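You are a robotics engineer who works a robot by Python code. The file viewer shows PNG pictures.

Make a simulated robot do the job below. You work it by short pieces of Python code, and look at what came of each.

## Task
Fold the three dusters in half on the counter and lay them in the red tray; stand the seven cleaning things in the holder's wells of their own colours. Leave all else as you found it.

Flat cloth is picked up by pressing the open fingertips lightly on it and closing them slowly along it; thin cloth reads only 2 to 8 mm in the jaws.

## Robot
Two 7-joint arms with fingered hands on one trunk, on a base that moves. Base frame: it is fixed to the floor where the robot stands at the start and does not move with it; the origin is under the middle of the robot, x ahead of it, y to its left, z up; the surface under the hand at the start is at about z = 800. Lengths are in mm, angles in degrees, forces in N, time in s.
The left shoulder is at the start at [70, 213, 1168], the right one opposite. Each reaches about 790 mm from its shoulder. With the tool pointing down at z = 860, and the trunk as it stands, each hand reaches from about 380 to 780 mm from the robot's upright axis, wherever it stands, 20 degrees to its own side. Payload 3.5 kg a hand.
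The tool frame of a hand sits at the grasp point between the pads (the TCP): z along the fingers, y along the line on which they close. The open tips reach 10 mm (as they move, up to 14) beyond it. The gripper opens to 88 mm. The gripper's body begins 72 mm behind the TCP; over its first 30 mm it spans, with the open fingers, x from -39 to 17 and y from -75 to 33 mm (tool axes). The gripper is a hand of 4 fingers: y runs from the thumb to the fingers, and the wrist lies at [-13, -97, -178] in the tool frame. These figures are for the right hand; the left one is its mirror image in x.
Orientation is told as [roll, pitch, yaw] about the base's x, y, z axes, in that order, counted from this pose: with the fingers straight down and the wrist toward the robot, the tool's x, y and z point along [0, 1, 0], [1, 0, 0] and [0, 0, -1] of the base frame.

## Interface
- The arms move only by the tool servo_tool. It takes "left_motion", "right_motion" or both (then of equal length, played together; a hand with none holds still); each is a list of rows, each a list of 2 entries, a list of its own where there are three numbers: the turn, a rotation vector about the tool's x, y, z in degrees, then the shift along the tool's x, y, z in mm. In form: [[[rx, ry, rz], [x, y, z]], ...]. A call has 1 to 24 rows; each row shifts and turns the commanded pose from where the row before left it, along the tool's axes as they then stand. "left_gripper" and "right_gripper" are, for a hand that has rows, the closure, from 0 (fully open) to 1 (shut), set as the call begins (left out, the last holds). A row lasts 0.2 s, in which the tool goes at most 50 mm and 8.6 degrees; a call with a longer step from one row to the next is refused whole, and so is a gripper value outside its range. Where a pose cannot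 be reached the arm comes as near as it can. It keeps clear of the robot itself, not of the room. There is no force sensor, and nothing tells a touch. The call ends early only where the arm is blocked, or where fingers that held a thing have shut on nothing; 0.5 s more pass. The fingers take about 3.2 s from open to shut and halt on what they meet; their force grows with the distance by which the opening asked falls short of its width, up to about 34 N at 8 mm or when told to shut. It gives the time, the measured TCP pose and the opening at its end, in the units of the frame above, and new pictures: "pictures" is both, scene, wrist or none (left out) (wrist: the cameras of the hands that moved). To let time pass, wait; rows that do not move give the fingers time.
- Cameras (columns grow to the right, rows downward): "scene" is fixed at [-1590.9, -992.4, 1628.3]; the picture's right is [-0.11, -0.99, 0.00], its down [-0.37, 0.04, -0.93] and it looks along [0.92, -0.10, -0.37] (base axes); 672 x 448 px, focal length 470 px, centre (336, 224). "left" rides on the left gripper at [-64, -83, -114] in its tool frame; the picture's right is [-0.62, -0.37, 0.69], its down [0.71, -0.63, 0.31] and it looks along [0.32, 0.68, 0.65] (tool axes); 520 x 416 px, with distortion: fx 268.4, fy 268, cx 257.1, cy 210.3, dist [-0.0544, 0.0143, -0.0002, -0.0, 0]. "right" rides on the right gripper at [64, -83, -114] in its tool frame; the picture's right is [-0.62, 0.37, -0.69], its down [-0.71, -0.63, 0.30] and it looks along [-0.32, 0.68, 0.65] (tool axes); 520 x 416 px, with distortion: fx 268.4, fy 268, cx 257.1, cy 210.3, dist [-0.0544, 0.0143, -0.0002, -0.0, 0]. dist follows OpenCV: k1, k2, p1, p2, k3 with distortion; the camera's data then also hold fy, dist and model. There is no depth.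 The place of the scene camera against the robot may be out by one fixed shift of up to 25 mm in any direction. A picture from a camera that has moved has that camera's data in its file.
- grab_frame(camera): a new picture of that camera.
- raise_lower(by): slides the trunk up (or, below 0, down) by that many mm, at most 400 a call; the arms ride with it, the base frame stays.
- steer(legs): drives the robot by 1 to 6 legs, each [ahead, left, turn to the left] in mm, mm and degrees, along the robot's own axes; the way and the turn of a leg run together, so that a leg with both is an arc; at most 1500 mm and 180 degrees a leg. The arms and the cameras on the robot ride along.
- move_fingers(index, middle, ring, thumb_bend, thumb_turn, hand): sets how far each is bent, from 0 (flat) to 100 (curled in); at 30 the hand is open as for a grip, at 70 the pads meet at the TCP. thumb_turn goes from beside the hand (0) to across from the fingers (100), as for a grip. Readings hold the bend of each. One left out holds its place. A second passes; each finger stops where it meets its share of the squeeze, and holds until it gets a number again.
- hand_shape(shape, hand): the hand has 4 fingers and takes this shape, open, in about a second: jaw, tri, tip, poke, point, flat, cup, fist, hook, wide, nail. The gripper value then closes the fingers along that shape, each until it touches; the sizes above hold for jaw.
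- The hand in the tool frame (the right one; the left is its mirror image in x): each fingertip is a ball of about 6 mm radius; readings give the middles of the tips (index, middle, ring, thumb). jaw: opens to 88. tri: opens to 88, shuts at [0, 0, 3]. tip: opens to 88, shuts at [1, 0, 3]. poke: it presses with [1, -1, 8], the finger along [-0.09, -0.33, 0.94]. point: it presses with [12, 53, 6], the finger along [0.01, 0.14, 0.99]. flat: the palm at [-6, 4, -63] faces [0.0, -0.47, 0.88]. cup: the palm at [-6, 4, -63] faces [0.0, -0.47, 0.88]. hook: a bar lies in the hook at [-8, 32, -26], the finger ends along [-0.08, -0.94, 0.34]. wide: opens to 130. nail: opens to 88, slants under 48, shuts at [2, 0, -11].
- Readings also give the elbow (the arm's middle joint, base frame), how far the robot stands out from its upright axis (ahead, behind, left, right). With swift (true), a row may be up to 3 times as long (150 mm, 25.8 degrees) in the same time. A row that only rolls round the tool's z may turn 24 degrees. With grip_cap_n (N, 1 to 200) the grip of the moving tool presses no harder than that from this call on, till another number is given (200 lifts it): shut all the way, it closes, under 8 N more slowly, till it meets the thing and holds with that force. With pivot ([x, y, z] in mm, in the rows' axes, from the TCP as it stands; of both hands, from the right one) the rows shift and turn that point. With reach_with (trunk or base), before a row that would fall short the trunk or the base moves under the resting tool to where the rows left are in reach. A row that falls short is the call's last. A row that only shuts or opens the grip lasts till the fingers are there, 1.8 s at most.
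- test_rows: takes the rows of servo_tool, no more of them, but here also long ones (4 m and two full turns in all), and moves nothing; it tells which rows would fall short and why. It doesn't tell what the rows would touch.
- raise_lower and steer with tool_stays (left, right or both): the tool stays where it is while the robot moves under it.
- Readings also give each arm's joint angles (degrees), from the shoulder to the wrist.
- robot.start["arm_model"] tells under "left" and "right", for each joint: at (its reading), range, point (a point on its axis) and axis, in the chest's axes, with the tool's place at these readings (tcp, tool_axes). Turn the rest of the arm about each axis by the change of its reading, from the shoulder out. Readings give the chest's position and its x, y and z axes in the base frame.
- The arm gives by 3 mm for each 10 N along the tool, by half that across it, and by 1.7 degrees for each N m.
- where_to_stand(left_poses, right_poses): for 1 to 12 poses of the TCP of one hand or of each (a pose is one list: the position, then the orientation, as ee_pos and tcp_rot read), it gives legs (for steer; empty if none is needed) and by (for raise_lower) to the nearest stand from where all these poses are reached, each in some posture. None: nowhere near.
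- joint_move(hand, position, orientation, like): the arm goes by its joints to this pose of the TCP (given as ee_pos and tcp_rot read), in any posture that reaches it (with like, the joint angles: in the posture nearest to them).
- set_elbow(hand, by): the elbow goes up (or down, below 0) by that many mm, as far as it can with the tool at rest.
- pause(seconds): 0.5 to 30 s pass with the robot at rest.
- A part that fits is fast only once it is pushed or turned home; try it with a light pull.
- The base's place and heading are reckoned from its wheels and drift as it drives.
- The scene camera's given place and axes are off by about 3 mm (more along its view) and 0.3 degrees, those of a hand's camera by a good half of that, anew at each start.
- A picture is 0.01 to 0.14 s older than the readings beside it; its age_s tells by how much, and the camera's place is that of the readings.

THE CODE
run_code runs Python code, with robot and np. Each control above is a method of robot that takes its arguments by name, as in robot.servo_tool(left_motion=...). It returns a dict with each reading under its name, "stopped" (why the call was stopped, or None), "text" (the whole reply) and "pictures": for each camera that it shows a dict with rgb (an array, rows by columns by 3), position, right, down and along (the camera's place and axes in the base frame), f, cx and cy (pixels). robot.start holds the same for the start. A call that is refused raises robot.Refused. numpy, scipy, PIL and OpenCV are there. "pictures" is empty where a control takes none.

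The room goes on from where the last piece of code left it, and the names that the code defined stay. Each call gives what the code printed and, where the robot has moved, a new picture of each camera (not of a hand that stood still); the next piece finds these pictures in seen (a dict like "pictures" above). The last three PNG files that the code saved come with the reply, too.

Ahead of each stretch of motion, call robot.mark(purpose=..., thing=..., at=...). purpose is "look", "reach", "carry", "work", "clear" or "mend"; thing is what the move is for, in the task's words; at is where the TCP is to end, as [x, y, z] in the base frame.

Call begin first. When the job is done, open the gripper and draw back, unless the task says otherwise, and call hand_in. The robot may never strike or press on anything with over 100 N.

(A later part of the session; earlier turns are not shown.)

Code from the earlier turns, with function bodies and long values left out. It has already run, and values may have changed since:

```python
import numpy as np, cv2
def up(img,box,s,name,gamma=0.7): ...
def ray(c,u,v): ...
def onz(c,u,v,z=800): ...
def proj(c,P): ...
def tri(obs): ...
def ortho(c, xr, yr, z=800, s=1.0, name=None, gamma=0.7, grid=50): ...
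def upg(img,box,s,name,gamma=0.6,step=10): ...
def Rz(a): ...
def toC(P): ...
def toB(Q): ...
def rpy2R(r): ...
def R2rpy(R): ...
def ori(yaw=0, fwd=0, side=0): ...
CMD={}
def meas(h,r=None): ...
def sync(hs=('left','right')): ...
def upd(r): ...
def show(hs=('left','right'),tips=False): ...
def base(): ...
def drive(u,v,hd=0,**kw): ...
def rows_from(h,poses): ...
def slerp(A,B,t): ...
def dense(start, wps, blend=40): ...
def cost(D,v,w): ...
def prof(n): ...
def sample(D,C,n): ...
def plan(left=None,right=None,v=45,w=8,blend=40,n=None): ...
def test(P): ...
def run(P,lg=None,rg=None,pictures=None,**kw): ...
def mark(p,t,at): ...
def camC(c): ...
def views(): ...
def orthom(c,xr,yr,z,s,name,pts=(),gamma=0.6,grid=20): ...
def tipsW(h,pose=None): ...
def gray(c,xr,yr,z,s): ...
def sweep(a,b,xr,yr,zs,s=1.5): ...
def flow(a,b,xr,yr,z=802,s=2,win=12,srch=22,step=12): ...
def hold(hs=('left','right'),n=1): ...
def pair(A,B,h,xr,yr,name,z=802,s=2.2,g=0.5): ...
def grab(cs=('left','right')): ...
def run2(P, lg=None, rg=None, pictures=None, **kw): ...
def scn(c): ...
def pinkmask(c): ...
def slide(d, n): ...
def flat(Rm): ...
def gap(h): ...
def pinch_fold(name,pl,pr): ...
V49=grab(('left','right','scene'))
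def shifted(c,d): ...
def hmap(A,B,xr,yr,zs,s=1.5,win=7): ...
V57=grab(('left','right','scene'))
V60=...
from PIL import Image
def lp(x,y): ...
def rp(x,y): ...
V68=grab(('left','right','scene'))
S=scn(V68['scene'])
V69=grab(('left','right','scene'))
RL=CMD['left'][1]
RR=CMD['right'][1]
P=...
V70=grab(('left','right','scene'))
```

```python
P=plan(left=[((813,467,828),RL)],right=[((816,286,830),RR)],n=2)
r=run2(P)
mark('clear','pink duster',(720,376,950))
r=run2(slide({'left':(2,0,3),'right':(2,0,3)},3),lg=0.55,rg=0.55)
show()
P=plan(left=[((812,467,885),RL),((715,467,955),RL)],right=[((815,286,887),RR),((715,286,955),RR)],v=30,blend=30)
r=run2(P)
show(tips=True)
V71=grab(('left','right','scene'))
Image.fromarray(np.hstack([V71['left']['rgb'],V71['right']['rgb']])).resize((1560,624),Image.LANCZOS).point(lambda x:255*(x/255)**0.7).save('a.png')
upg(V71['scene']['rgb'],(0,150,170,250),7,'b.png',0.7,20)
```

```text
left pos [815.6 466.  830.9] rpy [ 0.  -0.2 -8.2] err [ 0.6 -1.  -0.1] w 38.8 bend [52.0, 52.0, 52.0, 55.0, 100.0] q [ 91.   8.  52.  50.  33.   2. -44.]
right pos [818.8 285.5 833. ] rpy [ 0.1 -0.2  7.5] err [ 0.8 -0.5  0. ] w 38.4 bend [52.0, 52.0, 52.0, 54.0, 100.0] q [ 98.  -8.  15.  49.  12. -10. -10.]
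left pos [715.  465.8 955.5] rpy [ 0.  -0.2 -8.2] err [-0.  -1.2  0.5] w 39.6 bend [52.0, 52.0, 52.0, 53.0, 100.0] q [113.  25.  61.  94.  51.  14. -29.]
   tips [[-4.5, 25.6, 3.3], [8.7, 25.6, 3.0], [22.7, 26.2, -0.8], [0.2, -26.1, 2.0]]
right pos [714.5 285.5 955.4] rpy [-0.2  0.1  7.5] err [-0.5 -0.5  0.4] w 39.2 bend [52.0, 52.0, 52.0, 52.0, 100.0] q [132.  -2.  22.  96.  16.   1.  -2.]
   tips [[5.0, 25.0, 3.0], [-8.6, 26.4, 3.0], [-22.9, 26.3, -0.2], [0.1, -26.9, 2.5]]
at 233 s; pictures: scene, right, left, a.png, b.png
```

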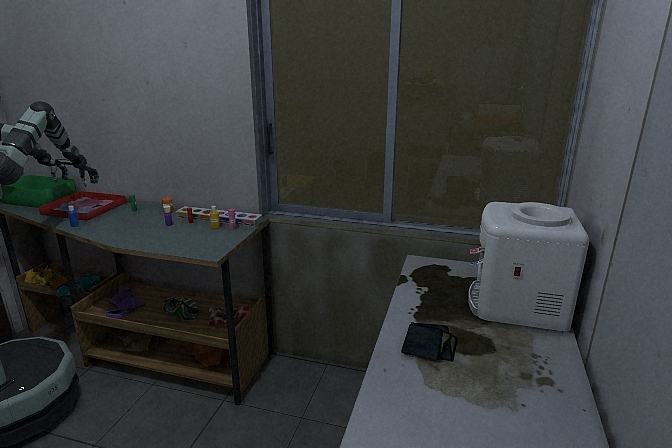

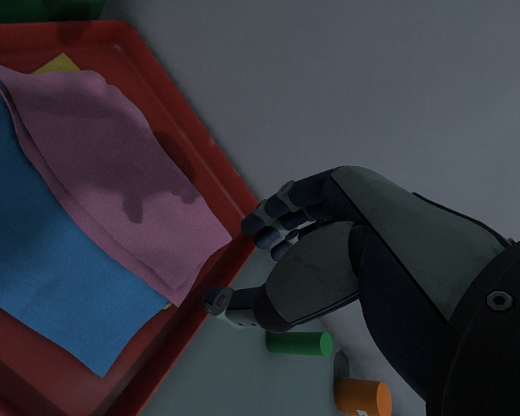

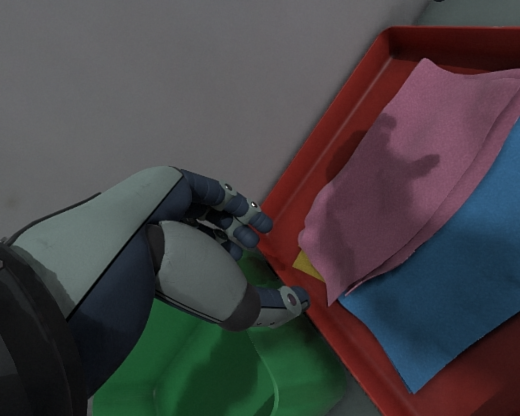

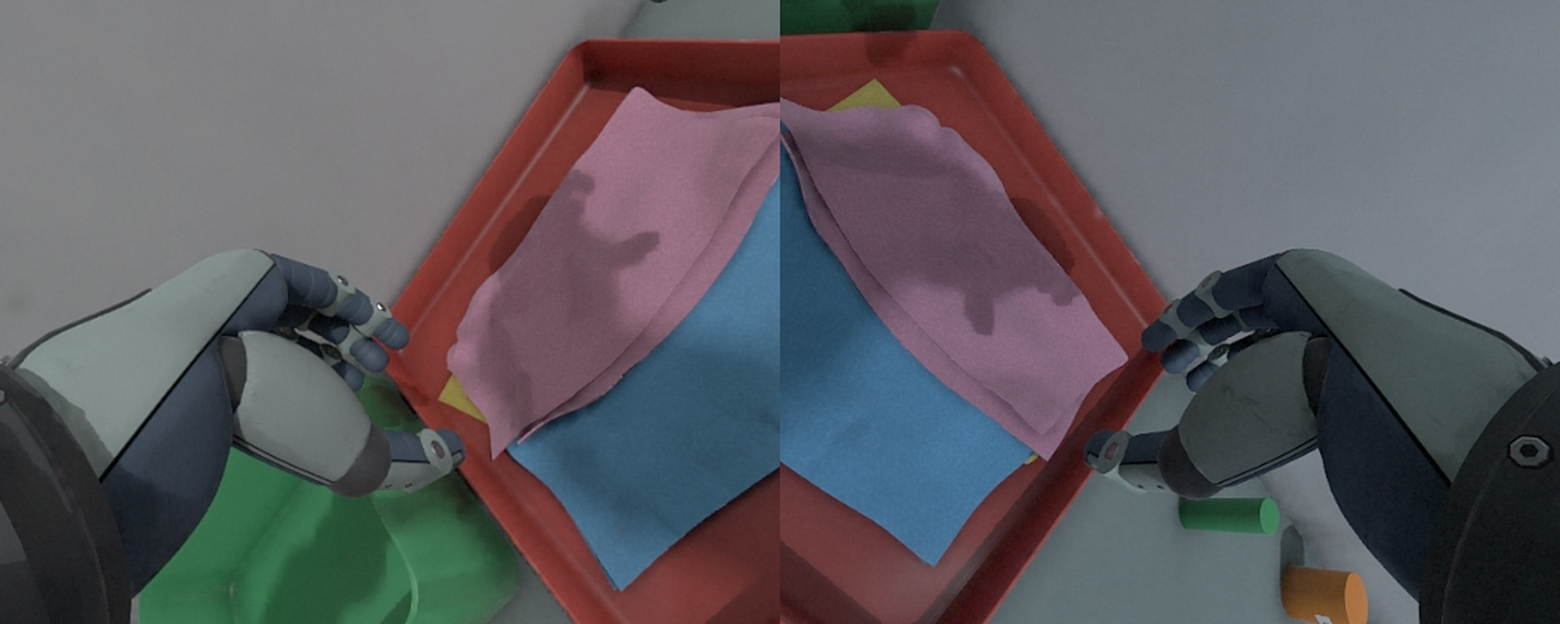

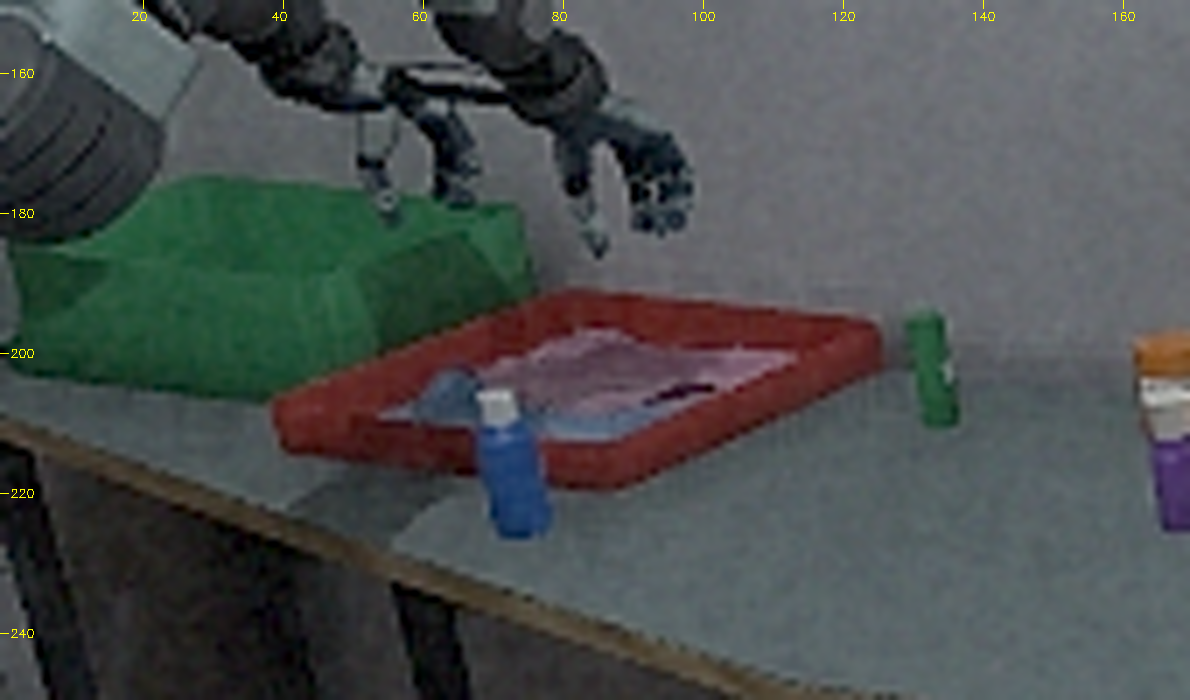

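```python
a=orthom(V71['left'],(580,900),(210,540),820,2.0,'l.png',gamma=0.6)
b=orthom(V71['right'],(580,900),(210,540),820,2.0,'r.png',gamma=0.6)
Image.fromarray(np.hstack([np.array(Image.open('l.png')),np.array(Image.open('r.png'))])).save('a.png')
names=[k for k in globals() if k.startswith('V') and k[1:].isdigit()]
names.sort(key=lambda k:int(k[1:]))
for k in names:
    V=globals()[k]
    if not isinstance(V,dict): continue
    for h in ('left','right'):
        if h in V:
            c=V[h]
            try:
                o=[]
                for p in [(812,-205,838),(812,-385,838),(812,-558,838)]:
                    q=proj(c,np.array(p,float)); q=np.array(q).ravel()
                    d=(np.array(p)-np.array(c['position']))@np.array(c['along'])
                    o.append(1 if d>0 and 0<q[0]<520 and 0<q[1]<416 else 0)
                if sum(o)>=2: print(k,h,np.round(c['position']),o)
            except Exception as e: print(k,h,e)
```

```text
V0 right [ 340. -485. 1078.] [1, 1, 1]
V1 right [ 191. -514. 1078.] [0, 1, 1]
V2 right [592.  28. 966.] [1, 1, 0]
V3 right [597.  25. 926.] [1, 1, 0]
V4 right [596.  25. 924.] [1, 1, 0]
V5 right [592.  25. 949.] [1, 1, 0]
V6 right [503.  35. 943.] [1, 1, 1]
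V7 right [503.  35. 925.] [1, 1, 1]
V8 right [502.  35. 924.] [1, 1, 1]
V9 right [502.  35. 922.] [1, 1, 1]
V10 right [504.  36. 923.] [1, 1, 0]
V11 right [504.  35. 924.] [1, 1, 0]
V12 right [503.  34. 924.] [1, 1, 0]
V13 right [503.  34. 947.] [1, 1, 1]
V14 right [483.  48. 926.] [1, 1, 1]
V15 right [482.  49. 927.] [1, 1, 1]
V16 right [483.  48. 985.] [1, 1, 1]
V17 right [491.  48. 928.] [1, 1, 1]
V18 right [491.  48. 926.] [1, 1, 1]
V19 right [579.  31. 964.] [1, 1, 0]
V20 right [583.  30. 925.] [1, 1, 0]
V21 right [555.  26. 927.] [1, 1, 0]
V22 right [ 585.   24. 1075.] [1, 1, 0]
V23 right [520.  24. 905.] [1, 1, 0]
V24 right [516.  24. 909.] [1, 1, 0]
V25 right [ 590.   28. 1000.] [1, 1, 0]
V26 right [600.  12. 927.] [1, 1, 0]
V27 right [581.  10. 928.] [1, 1, 0]
V28 right [ 534.   14. 1059.] [1, 1, 1]
V30 right [ 580.   12. 1015.] [1, 1, 0]
V31 right [ 452. -238.  990.] [1, 1, 1]
V32 right [ 437. -244.  925.] [1, 1, 1]
V33 right [ 408. -247.  926.] [1, 1, 1]
V34 right [ 408. -248.  927.] [1, 1, 1]
V35 right [ 408. -246.  966.] [1, 1, 1]
V36 right [ 387. -246. 1058.] [1, 1, 1]
V37 right [ 520. -245.  949.] [1, 1, 1]
V38 right [ 454. -243.  995.] [1, 1, 1]
V39 left [ 450. -421.  996.] [1, 1, 1]
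V39 right [ 451. -500.  994.] [0, 1, 1]
V40 left [ 437. -435.  925.] [1, 1, 0]
V41 left [ 409. -430.  926.] [1, 1, 0]
V42 left [ 435. -434.  925.] [1, 1, 0]
V43 left [ 412. -431.  926.] [1, 1, 0]
V44 left [ 411. -432.  967.] [1, 1, 1]
V44 right [ 410. -513.  966.] [0, 1, 1]
V45 left [ 394. -430. 1066.] [1, 1, 1]
V45 right [ 395. -511. 1066.] [0, 1, 1]
V46 left [ 508. -432.  985.] [1, 1, 1]
V46 right [ 511. -513.  983.] [0, 1, 1]
V47 left [ 536. -437.  926.] [1, 1, 0]
V48 left [ 518. -435.  928.] [1, 1, 0]
V49 left [ 469. -419. 1137.] [1, 1, 1]
V49 right [ 469. -501. 1137.] [0, 1, 1]
V57 right [ 513. -231. 1050.] [1, 1, 1]
V58 right [ 537. -237.  927.] [1, 1, 1]
V59 right [ 520. -240.  928.] [1, 1, 1]
V60 left [ 479. -166. 1136.] [1, 1, 0]
V60 right [ 479. -250. 1137.] [1, 1, 1]
V66 right [ 546.    4. 1064.] [1, 1, 0]
V67 right [ 593.   27. 1008.] [1, 1, 0]
V68 right [ 552.   26. 1118.] [1, 1, 0]
at 233 s; pictures: l.png, r.png, a.png
```

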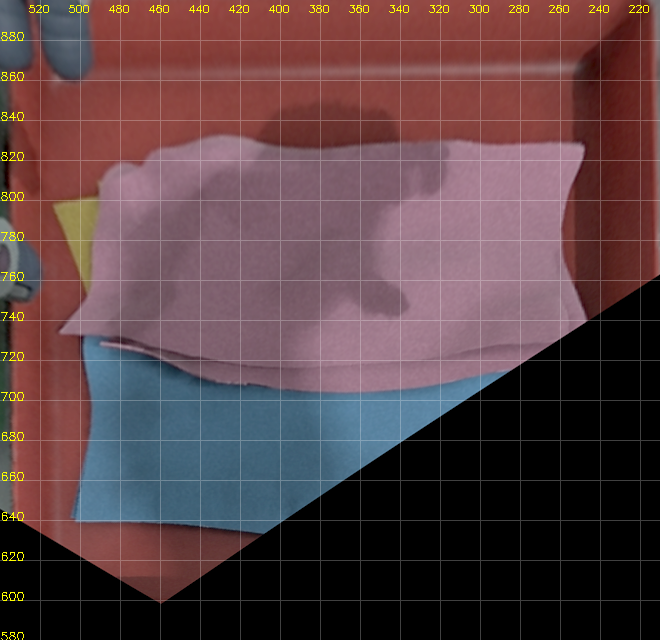

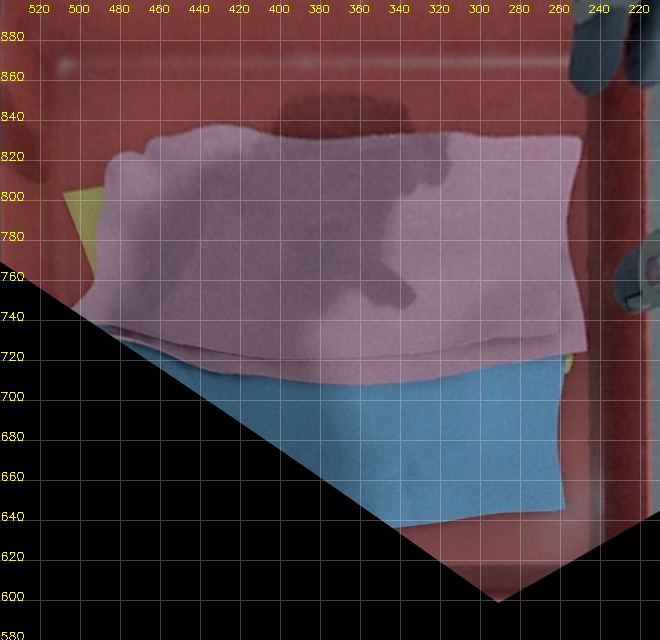

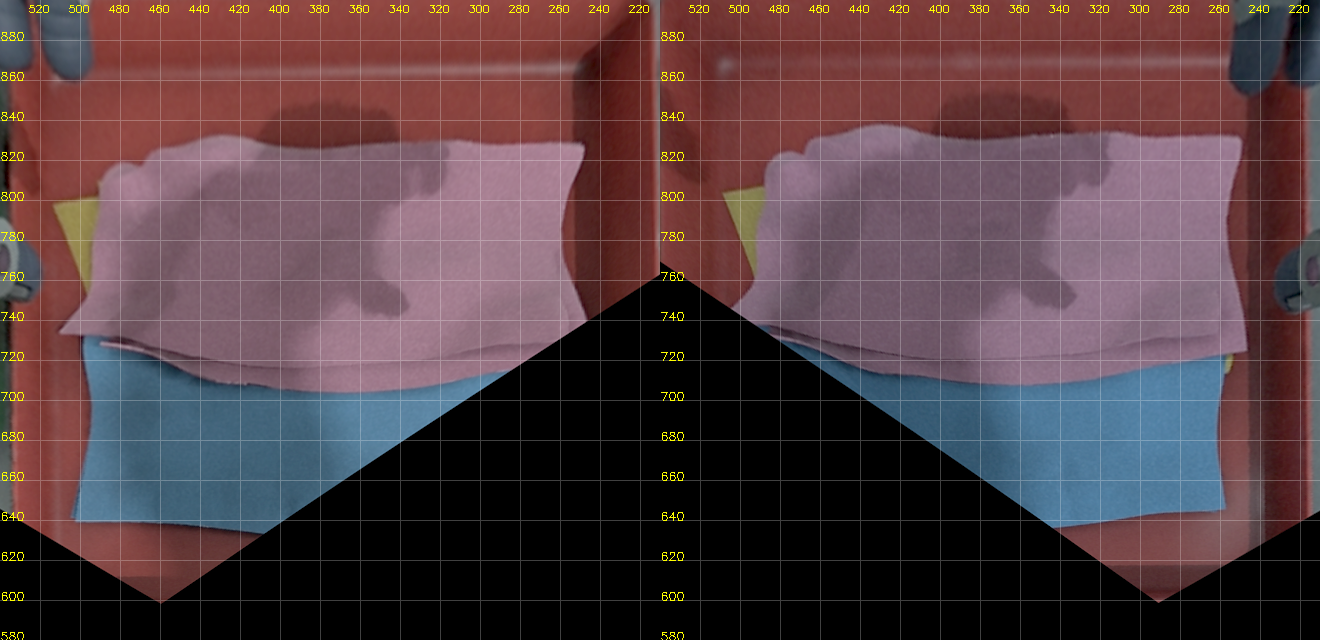

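```python
def big(c,name,s=2.5,g=0.65,box=None):
    im=c['rgb']
    if box: im=im[box[1]:box[3],box[0]:box[2]]
    Image.fromarray(im).resize((int(im.shape[1]*s),int(im.shape[0]*s)),Image.LANCZOS).point(lambda x:255*(x/255)**g).save(name)
big(V57['right'],'a.png'); big(V49['left'],'b.png'); big(V60['right'],'c.png')
```

```text
at 233 s; pictures: a.png, b.png, c.png
```

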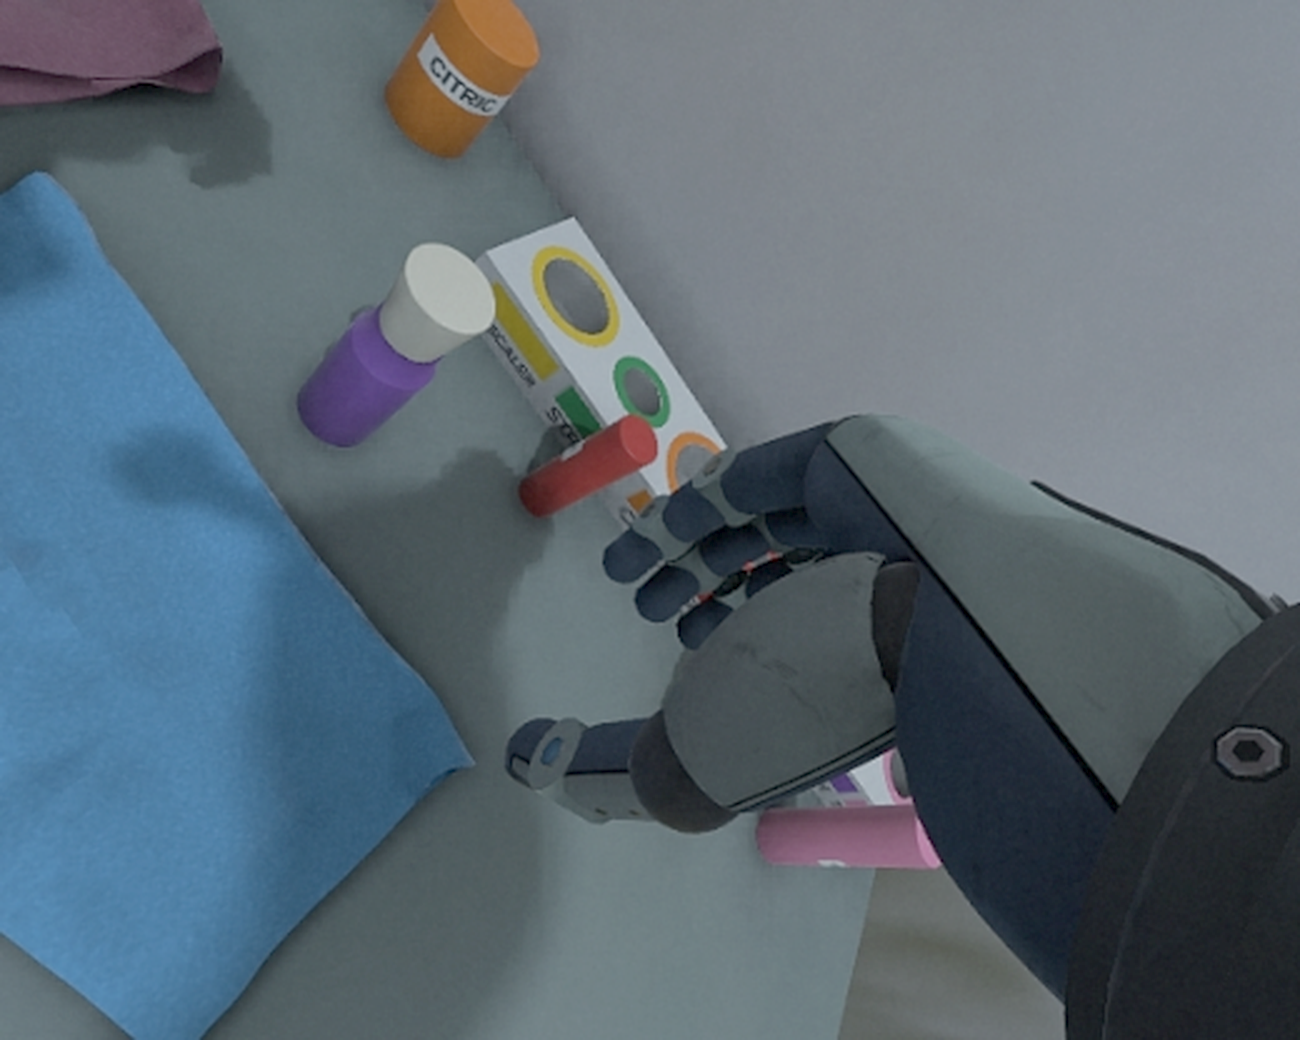

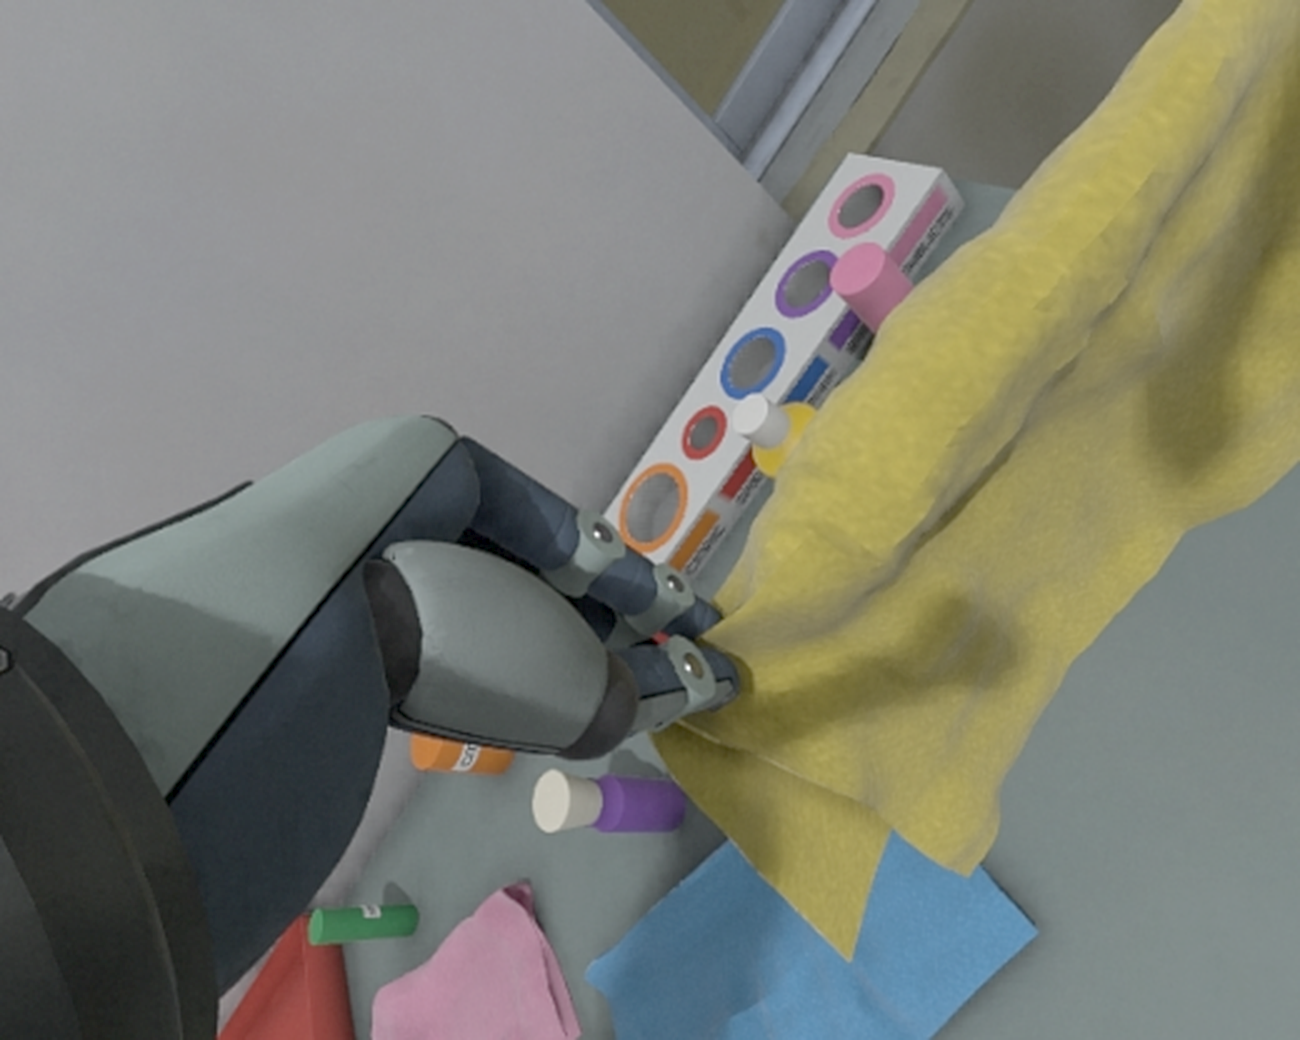

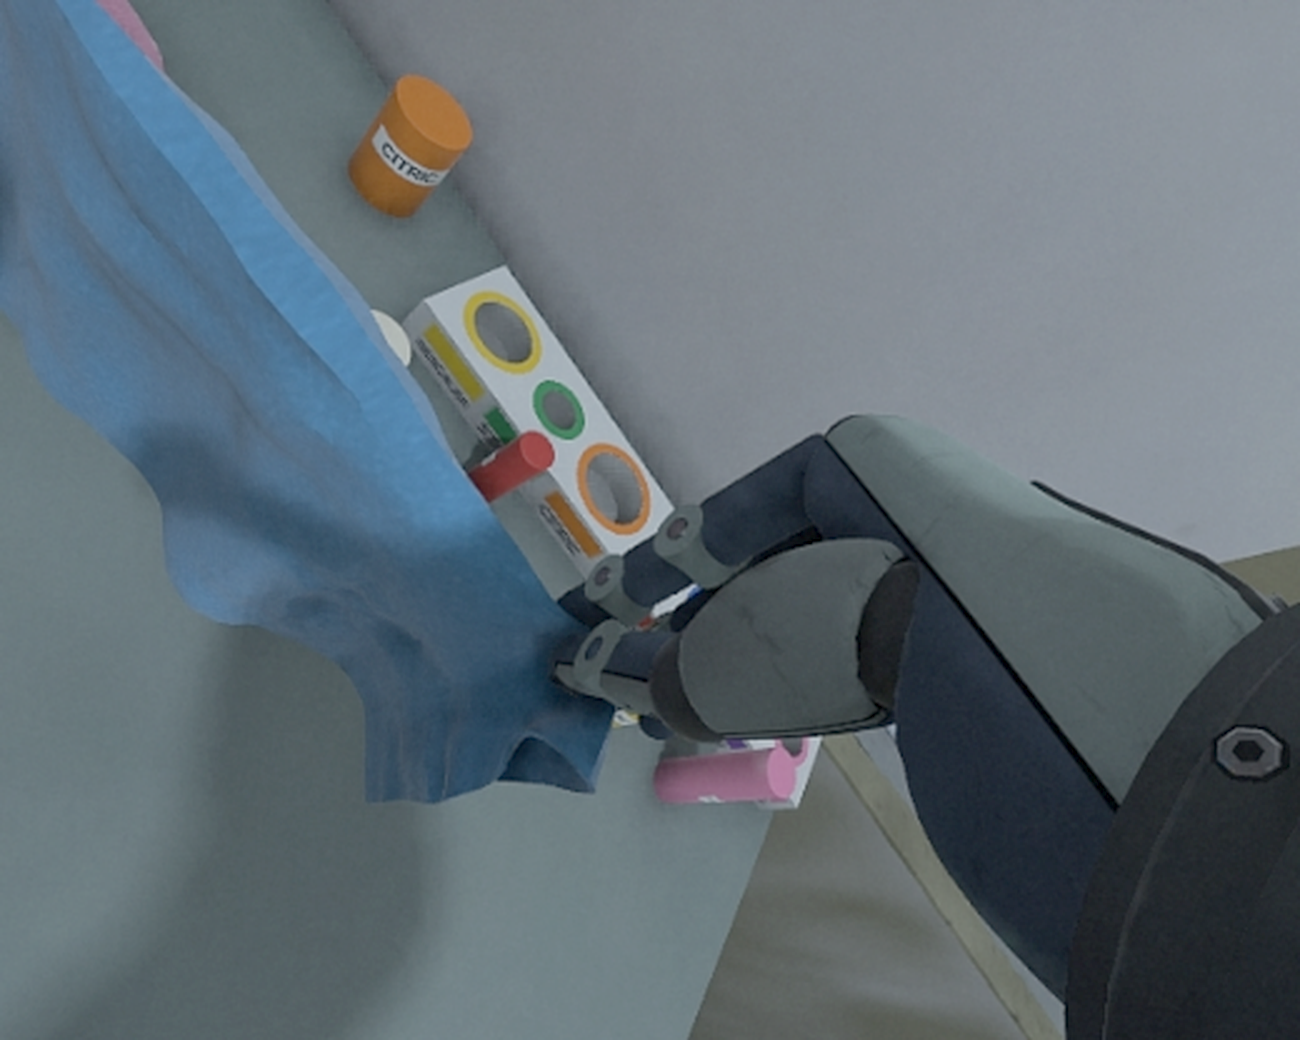

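```python
import cv2
from scipy.optimize import least_squares, minimize
from scipy import ndimage as ndi
c=V57['right']; print({k:(v if k!='rgb' else None) for k,v in c.items()})
def pj(c,P):
    P=np.atleast_2d(np.asarray(P,float))-np.asarray(c['position'],float)
    x=P@np.asarray(c['right'],float); y=P@np.asarray(c['down'],float); z=P@np.asarray(c['along'],float)
    x=x/z;y=y/z
    d=c.get('dist')
    if d is not None:
        k1,k2,p1,p2,k3=d; r2=x*x+y*y; f=1+k1*r2+k2*r2*r2+k3*r2**3
        x,y=x*f+2*p1*x*y+p2*(r2+2*x*x), y*f+p1*(r2+2*y*y)+2*p2*x*y
    return np.stack([c['f']*x+c['cx'],c.get('fy',c['f'])*y+c['cy']],1)
print(pj(c,(812,-205,838)),proj(c,np.array((812,-205,838.))))
# sample colours
for nm,V,p in [('yellow ring',V57['right'],(545/2.5,262/2.5)),('top',V57['right'],(520/2.5,262/2.5)),('green ring',V57['right'],(622/2.5,372/2.5)),('orange',V57['right'],(440/2.5,120/2.5)),('purple',V57['right'],(350/2.5,400/2.5)),('red',V57['right'],(580/2.5,480/2.5)),('pink',V57['right'],(840/2.5,830/2.5)),('counter',V57['right'],(600/2.5,900/2.5)),('blue ring',V49['left'],(728/2.5,375/2.5))]:
    px=V['rgb'][int(p[1]),int(p[0])]; print(nm,px,cv2.cvtColor(px[None,None],cv2.COLOR_RGB2HSV)[0,0])
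```

```text
{'position': array([ 513.4, -231.2, 1049.8]), 'right': array([ 0.4, -0.6,  0.7]), 'down': array([-0.5, -0.8, -0.3]), 'along': array([ 0.7, -0.2, -0.7]), 'f': 268.4, 'cx': 257.1, 'cy': 210.3, 'fy': 268.0, 'dist': array([-0.1,  0. , -0. , -0. ,  0. ]), 'model': 'radial', 'age_s': 0.015, 'rgb': None}
[[235.5 122. ]] [235.5 122. ]
yellow ring [137 126  53] [ 26 156 137]
top [129 142 152] [103  39 152]
green ring [35 93 57] [ 71 159  93]
orange [90 50 16] [ 14 210  90]
purple [49 34 85] [129 153  85]
red [83 24 24] [  0 181  83]
pink [87 53 71] [164 100  87]
counter [74 90 94] [96 54 94]
blue ring [ 52  70 103] [109 126 103]
at 233 s; pictures: none, as the robot has not moved
```

```python
COL={'yellow':(137,126,53),'green':(35,93,57),'orange':(90,50,16),'red':(83,24,24),'blue':(30,60,120),'purple':(55,34,90),'pink':(110,63,90)}
def lin(im): return (np.asarray(im,float)/255)**2.2
def wb(c):
    return np.array([129,142,152.])/141 if c.get('hand','right')=='right' else np.array([1,1,1.])
def chroma(im,w):
    im=np.asarray(im,float)/w
    return np.stack([im[...,0]-im[...,1], (im[...,0]+im[...,1])/2-im[...,2]],-1)
WR=np.array([129,142,152.])/141
def colness(c,name,hand):
    w=WR if hand=='right' else np.array([0.99,1.0,1.0])
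    ch=chroma(c['rgb'],w); t=chroma(np.array(COL[name],float),WR); t=t/np.linalg.norm(t)
    par=ch@t; per=np.abs(ch@np.array([-t[1],t[0]]))
    return par-0.8*per
def samp(I,p): return ndi.map_coordinates(I,[p[:,1],p[:,0]],order=1,mode='constant',cval=0)
AN=np.linspace(0,2*np.pi,72,endpoint=False)
def circ(u,v,z,r,an=AN): return np.stack([u+r*np.cos(an),v+r*np.sin(an),np.full(len(an),z,float)],1)
def fitring(c,hand,name,u,v,z,r,fixr=False):
    I=colness(c,name,hand)
    def cost(x,I):
        rr=r if fixr else x[2]
        return -np.mean([samp(I,pj(c,circ(x[0],x[1],z,rr+d))).mean() for d in (-1,0,1)])
    Ib=ndi.gaussian_filter(np.maximum(I,0),0.8)
    best=min(((cost((u+a,v+b,r),Ib),(u+a,v+b,r)) for a in range(-16,17,2) for b in range(-16,17,2)))
    o=minimize(cost,best[1],args=(Ib,),method='Nelder-Mead',options=dict(xatol=0.02,fatol=0.002,initial_simplex=np.array(best[1])+np.vstack([np.zeros(3),np.eye(3)])))
    return np.round(o.x,1),round(-o.fun,1)
W0={'yellow':(812,-205,26),'green':(812,-262,17),'orange':(812,-325,30),'red':(812,-385,15),'blue':(812,-440,23),'purple':(812,-500,21),'pink':(812,-558,20)}
for z in (832,840):
  print('z',z)
  for nm in ('yellow','green'):
    for k,h in (('V57','right'),('V60','right'),('V58','right'),('V67','right'),('V68','right')):
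        print(nm,k,h,fitring(globals()[k][h],h,nm,*W0[nm][:2],z,W0[nm][2]))
  for nm in ('orange','red','blue','purple','pink'):
    for k,h in (('V49','left'),('V46','left'),('V45','left')):
        print(nm,k,h,fitring(globals()[k][h],h,nm,*W0[nm][:2],z,W0[nm][2]))
```

```text
z 832
yellow V57 right (array([ 816.3, -196.7,   25.9]), np.float64(91.2))
yellow V60 right (array([ 815.2, -194.4,   25.8]), np.float64(86.7))
yellow V58 right (array([ 818.7, -198.3,   26.2]), np.float64(78.9))
yellow V67 right (array([ 809.3, -204. ,   25.2]), np.float64(64.5))
yellow V68 right (array([ 790.3, -216.7,   -0. ]), np.float64(97.2))
green V57 right (array([ 816.9, -257.1,   17.5]), np.float64(39.6))
green V60 right (array([ 815.2, -255.1,   17.5]), np.float64(42.6))
green V58 right (array([ 818.9, -255. ,   14.5]), np.float64(23.5))
green V67 right (array([ 809.8, -263.5,   17.5]), np.float64(37.7))
green V68 right (array([ 809.5, -259.8,   17.4]), np.float64(39.2))
orange V49 left (array([ 810.3, -328.4,   29.3]), np.float64(80.3))
orange V46 left (array([ 816. , -356.2,    0. ]), np.float64(102.8))
orange V45 left (array([ 809.5, -330. ,   27.7]), np.float64(47.3))
red V49 left (array([ 810.9, -390.8,   15.8]), np.float64(76.8))
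red V46 left (array([ 802.7, -376.5,    0.3]), np.float64(88.3))
red V45 left (array([ 809.8, -387.6,   13.5]), np.float64(45.8))
blue V49 left (array([ 811.6, -446.6,   22.3]), np.float64(60.7))
blue V46 left (array([ 812.8, -447.7,   21.3]), np.float64(36.9))
blue V45 left (array([ 811.6, -448.6,   20.7]), np.float64(33.4))
purple V49 left (array([ 812.5, -506.5,   20.3]), np.float64(35.3))
purple V46 left (array([ 813.8, -503.4,   18.6]), np.float64(24.2))
purple V45 left (array([ 812.6, -486.4,    0. ]), np.float64(44.0))
pink V49 left (array([ 812.7, -563.7,   19. ]), np.float64(53.4))
pink V46 left (array([ 851.1, -547.7,    0. ]), np.float64(67.1))
pink V45 left (array([ 813.6, -562.1,   19.6]), np.float64(47.8))
z 840
yellow V57 right (array([ 805.2, -198. ,   24.9]), np.float64(91.0))
yellow V60 right (array([ 806.4, -195.9,   25.1]), np.float64(86.6))
yellow V58 right (array([ 795. , -201.6,   24. ]), np.float64(78.6))
yellow V67 right (array([ 799.4, -193.5,   24.1]), np.float64(64.4))
yellow V68 right (array([ 784.1, -210.4,   -0. ]), np.float64(97.2))
green V57 right (array([ 805.7, -256.2,   16.8]), np.float64(39.5))
green V60 right (array([ 806.4, -255. ,   17.1]), np.float64(42.5))
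green V58 right (array([ 795.2, -253.6,   13.4]), np.float64(23.4))
green V67 right (array([ 799.9, -250.3,   16.7]), np.float64(37.6))
green V68 right (array([ 802.3, -251.8,   16.9]), np.float64(39.1))
orange V49 left (array([ 801.4, -330.8,   28.5]), np.float64(80.2))
orange V46 left (array([ 800.7, -360. ,   -0. ]), np.float64(102.5))
orange V45 left (array([ 795.3, -333.5,   26.8]), np.float64(47.3))
red V49 left (array([ 802. , -391.6,   15.4]), np.float64(76.8))
red V46 left (array([ 792.8, -377.7,   -0. ]), np.float64(92.2))
red V45 left (array([ 795.6, -389. ,   13. ]), np.float64(45.7))
blue V49 left (array([ 802.7, -445.9,   21.8]), np.float64(60.6))
blue V46 left (array([ 796.9, -446.9,   20.2]), np.float64(36.8))
blue V45 left (array([ 797.3, -448. ,   19.9]), np.float64(33.4))
purple V49 left (array([ 803.6, -504.2,   19.7]), np.float64(35.3))
purple V46 left (array([ 797.8, -499.7,   17.6]), np.float64(24.1))
purple V45 left (array([ 798.2, -484.5,   -0. ]), np.float64(43.9))
pink V49 left (array([ 803.8, -559.9,   18.5]), np.float64(53.3))
pink V46 left (array([ 844.8, -545.4,   -0. ]), np.float64(67.3))
pink V45 left (array([ 799.2, -557.6,   19. ]), np.float64(47.7))
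at 233 s; pictures: none, as the robot has not moved
```

```python
from scipy.spatial import ConvexHull
from scipy.spatial.transform import Rotation as Rot
def cyl_outline(c,p0,p1,r,n=90,r1=None):
    p0=np.asarray(p0,float);p1=np.asarray(p1,float); a=p1-p0; a/=np.linalg.norm(a)
    e1=np.cross(a,[0,1,0.]); e1/=np.linalg.norm(e1); e2=np.cross(a,e1)
    ring=np.outer(np.cos(AN),e1)+np.outer(np.sin(AN),e2)
    P=np.vstack([p0+r*ring,p1+(r if r1 is None else r1)*ring])
    C=np.asarray(c['position'],float)
    X=P-C; X=np.stack([X@np.asarray(c['right']),X@np.asarray(c['down'])],1)/(X@np.asarray(c['along']))[:,None]
    H=P[ConvexHull(X).vertices]; H=np.vstack([H,H[:1]])
    q=pj(c,H); L=np.r_[0,np.cumsum(np.linalg.norm(np.diff(q,axis=0),axis=1))]
    s=np.linspace(0,L[-1],n,endpoint=False)
    P3=np.stack([np.interp(s,L,H[:,i]) for i in range(3)],1)
    q=pj(c,P3); t=np.roll(q,-1,0)-np.roll(q,1,0); t/=np.linalg.norm(t,axis=1)[:,None]+1e-9
    nrm=np.stack([t[:,1],-t[:,0]],1)
    if np.mean(np.sum(nrm*(q-q.mean(0)),1))<0: nrm=-nrm
    return q,nrm,P3
def softmask(c,name,hand,sig=0.6):
    I=colness(c,name,hand); g=np.asarray(c['rgb'],float).mean(-1)
    return ndi.gaussian_filter(np.clip(I,0,None),sig)
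def edgescore(I,q,n,d=1.2):
    a=samp(I,q-d*n); b=samp(I,q+d*n)
    return a-b
def fitcyl(obs,name,u,v,r,zt,z0=801,fix=()):
    Is=[softmask(c,name,h) for c,h in obs]
    x0=np.array([u,v,r,zt],float); free=[i for i,k in enumerate(('u','v','r','zt')) if k not in fix]
    def full(y): x=x0.copy(); x[free]=y; return x
    def cost(y,d):
        x=full(y); s=0
        for (c,h),I in zip(obs,Is):
            q,n,_=cyl_outline(c,(x[0],x[1],z0),(x[0],x[1],x[3]),abs(x[2])); s+=edgescore(I,q,n,d).mean()
        return -s/len(obs)
    y=x0[free]
    best=min((cost(y+np.r_[a,b,np.zeros(len(y)-2)],3),a,b) for a in range(-15,16,3) for b in range(-15,16,3))
    y=y+np.r_[best[1],best[2],np.zeros(len(y)-2)]
    for d in (2.5,1.2):
        o=minimize(cost,y,args=(d,),method='Nelder-Mead',options=dict(xatol=0.03,fatol=0.005,initial_simplex=y+np.vstack([np.zeros(len(y)),np.eye(len(y))*d*0.7]))); y=o.x
    return np.round(full(y),1),round(-o.fun,1)
def crop_overlay(c,curves,pad=18,size=330,g=0.65):
    allq=np.vstack(curves); x0,y0=allq.min(0)-pad; x1,y1=allq.max(0)+pad
    w=max(x1-x0,y1-y0); cx,cy=(x0+x1)/2,(y0+y1)/2; s=size/w
    M=np.array([[s,0,-(cx-w/2)*s],[0,s,-(cy-w/2)*s]])
    im=cv2.warpAffine((255*(c['rgb']/255)**g).astype(np.uint8),M,(size,size),flags=cv2.INTER_CUBIC)
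    for q in curves:
        for p in q@M[:,:2].T+M[:,2]: cv2.circle(im,(int(round(p[0])),int(round(p[1]))),1,(255,255,255),-1)
    return im
IT={'blue':(541,230,17,875),'green':(795,103,12,875),'orange':(830,-76,24,865),'purple':(672,-190,15,868),'red':(733,-272,10,875),'yellow':(710,-420,20,875),'pink':(718,-503,14,895)}
# which views see each thing, and how well
cands={}
for nm,(u,v,r,zt) in IT.items():
    L=[]
    for k in names:
        V=globals()[k]
        if not isinstance(V,dict): continue
        for h in ('left','right'):
            if h not in V: continue
            c=V[h]; P=np.array([(u,v,z) for z in np.linspace(805,zt,8)])
            if ((P-c['position'])@c['along']).min()<30: continue
            q=pj(c,P)
            if q.min()<8 or q[:,0].max()>512 or q[:,1].max()>408: continue
            f=(samp(colness(c,nm,h),q)>14).mean()
            if f>0.7: L.append((round(float(np.linalg.norm(P[4]-c['position']))),k,h,f))
    L.sort(); cands[nm]=L; print(nm,[(d,k,h[0]) for d,k,h,f in L[:14]])
```

```text
blue [(164, 'V18', 'l'), (166, 'V17', 'l'), (168, 'V14', 'l'), (169, 'V15', 'l'), (201, 'V16', 'l'), (403, 'V0', 'l')]
green [(176, 'V29', 'l'), (192, 'V26', 'l'), (210, 'V27', 'l'), (214, 'V3', 'l'), (216, 'V4', 'l'), (229, 'V5', 'l'), (234, 'V20', 'l'), (238, 'V2', 'l'), (247, 'V2', 'r'), (250, 'V19', 'l'), (255, 'V67', 'l'), (257, 'V19', 'r'), (259, 'V25', 'l'), (261, 'V21', 'l')]
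orange [(310, 'V58', 'l'), (327, 'V59', 'l'), (341, 'V37', 'l'), (354, 'V22', 'r'), (355, 'V12', 'r'), (378, 'V14', 'r'), (379, 'V28', 'r'), (380, 'V15', 'r'), (388, 'V57', 'l'), (397, 'V66', 'l'), (411, 'V57', 'r'), (412, 'V32', 'l'), (417, 'V31', 'l'), (417, 'V38', 'l')]
purple [(157, 'V58', 'l'), (167, 'V58', 'r'), (173, 'V59', 'l'), (182, 'V59', 'r'), (189, 'V37', 'l'), (194, 'V37', 'r'), (250, 'V32', 'l'), (256, 'V32', 'r'), (265, 'V57', 'l'), (265, 'V57', 'r'), (268, 'V31', 'l'), (269, 'V38', 'l'), (270, 'V23', 'r'), (270, 'V31', 'r')]
red [(215, 'V58', 'r'), (231, 'V59', 'r'), (239, 'V37', 'r'), (303, 'V57', 'r'), (308, 'V32', 'r'), (318, 'V31', 'r'), (318, 'V38', 'r'), (323, 'V57', 'l'), (334, 'V31', 'l'), (335, 'V33', 'r'), (336, 'V34', 'r'), (336, 'V38', 'l'), (348, 'V35', 'r'), (388, 'V60', 'r')]
yellow [(193, 'V47', 'l'), (210, 'V48', 'l'), (246, 'V46', 'l'), (259, 'V46', 'r'), (285, 'V40', 'l'), (287, 'V42', 'l'), (301, 'V39', 'l'), (309, 'V43', 'l'), (310, 'V39', 'r'), (312, 'V41', 'l'), (323, 'V44', 'l'), (379, 'V49', 'l'), (386, 'V45', 'l'), (387, 'V49', 'r')]
pink [(196, 'V47', 'r'), (214, 'V48', 'r'), (243, 'V46', 'r'), (256, 'V46', 'l'), (292, 'V40', 'r'), (301, 'V39', 'r'), (314, 'V39', 'l'), (316, 'V42', 'r'), (316, 'V43', 'r'), (318, 'V41', 'r'), (327, 'V44', 'r'), (334, 'V44', 'l'), (386, 'V45', 'r'), (391, 'V57', 'r')]
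at 233 s; pictures: none, as the robot has not moved
```

```python
sel={'blue':[('V16','left'),('V18','left'),('V0','left')],'green':[('V67','left'),('V66','left'),('V66','right'),('V67','right')],
 'orange':[('V66','left'),('V68','left'),('V57','right'),('V60','right')],'purple':[('V58','right'),('V57','right'),('V57','left'),('V66','right')],
 'red':[('V58','right'),('V57','right'),('V57','left')],'yellow':[('V47','left'),('V46','left'),('V46','right')],'pink':[('V47','right'),('V46','right'),('V46','left')]}
rows=[]
for nm,L in sel.items():
    row=[]
    for k,h in L:
        c=globals()[k][h]; z0=800 if h=='left' else 801.5
        x,s=fitcyl([(c,h)],nm,*IT[nm],z0=z0); print(nm,k,h,x,s)
        q,n,_=cyl_outline(c,(x[0],x[1],z0),(x[0],x[1],x[3]),x[2],40)
        row.append(crop_overlay(c,[q],pad=28,size=300))
    while len(row)<4: row.append(np.zeros_like(row[0]))
    rows.append(np.hstack(row))
Image.fromarray(np.vstack(rows[:4])).save('a.png'); Image.fromarray(np.vstack(rows[4:])).save('b.png')
```

```text
blue V16 left [538.3 232.1  17.9 865. ] 18.1
blue V18 left [538.9 230.2  15.9 877.2] 4.7
blue V0 left [539.3 226.5  15.7 834.8] 18.2
green V67 left [923.1 109.7  21.4 799.4] 25.6
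green V66 left [839.6 110.6  14.9 847.2] 23.2
green V66 right [810.8 111.5  13.1 873.9] 17.8
green V67 right [812.9 110.3  13.5 874.2] 17.2
orange V66 left [830.1 -72.5  24.8 867.9] 47.3
orange V68 left [829.9 -72.8  24.8 867.7] 46.7
orange V57 right [838.  -70.7  24.6 869.3] 34.7
orange V60 right [837.8 -68.2  24.5 869.7] 47.5
purple V58 right [ 676.3 -188.    15.5  855.8] 14.5
purple V57 right [ 677.1 -186.    15.3  854.9] 13.5
purple V57 left [ 673.4 -184.9   15.4  853.8] 15.6
purple V66 right [ 670.9 -188.2   15.4  844. ] 12.8
red V58 right [ 736.  -268.5   11.   874.5] 33.1
red V57 right [ 737.  -267.    10.7  873.8] 39.0
red V57 left [ 734.2 -265.6   11.1  873.7] 36.6
yellow V47 left [ 712.  -417.9   20.6  874.9] 28.1
yellow V46 left [ 711.9 -418.4   20.7  871.5] 34.0
yellow V46 right [ 715.9 -421.2   20.7  871.6] 31.2
pink V47 right [ 723.2 -508.9   14.2  894.6] 25.8
pink V46 right [ 723.7 -507.8   14.2  894.6] 28.2
pink V46 left [ 720.9 -505.    14.4  893.3] 24.1
at 233 s; pictures: a.png, b.png
```

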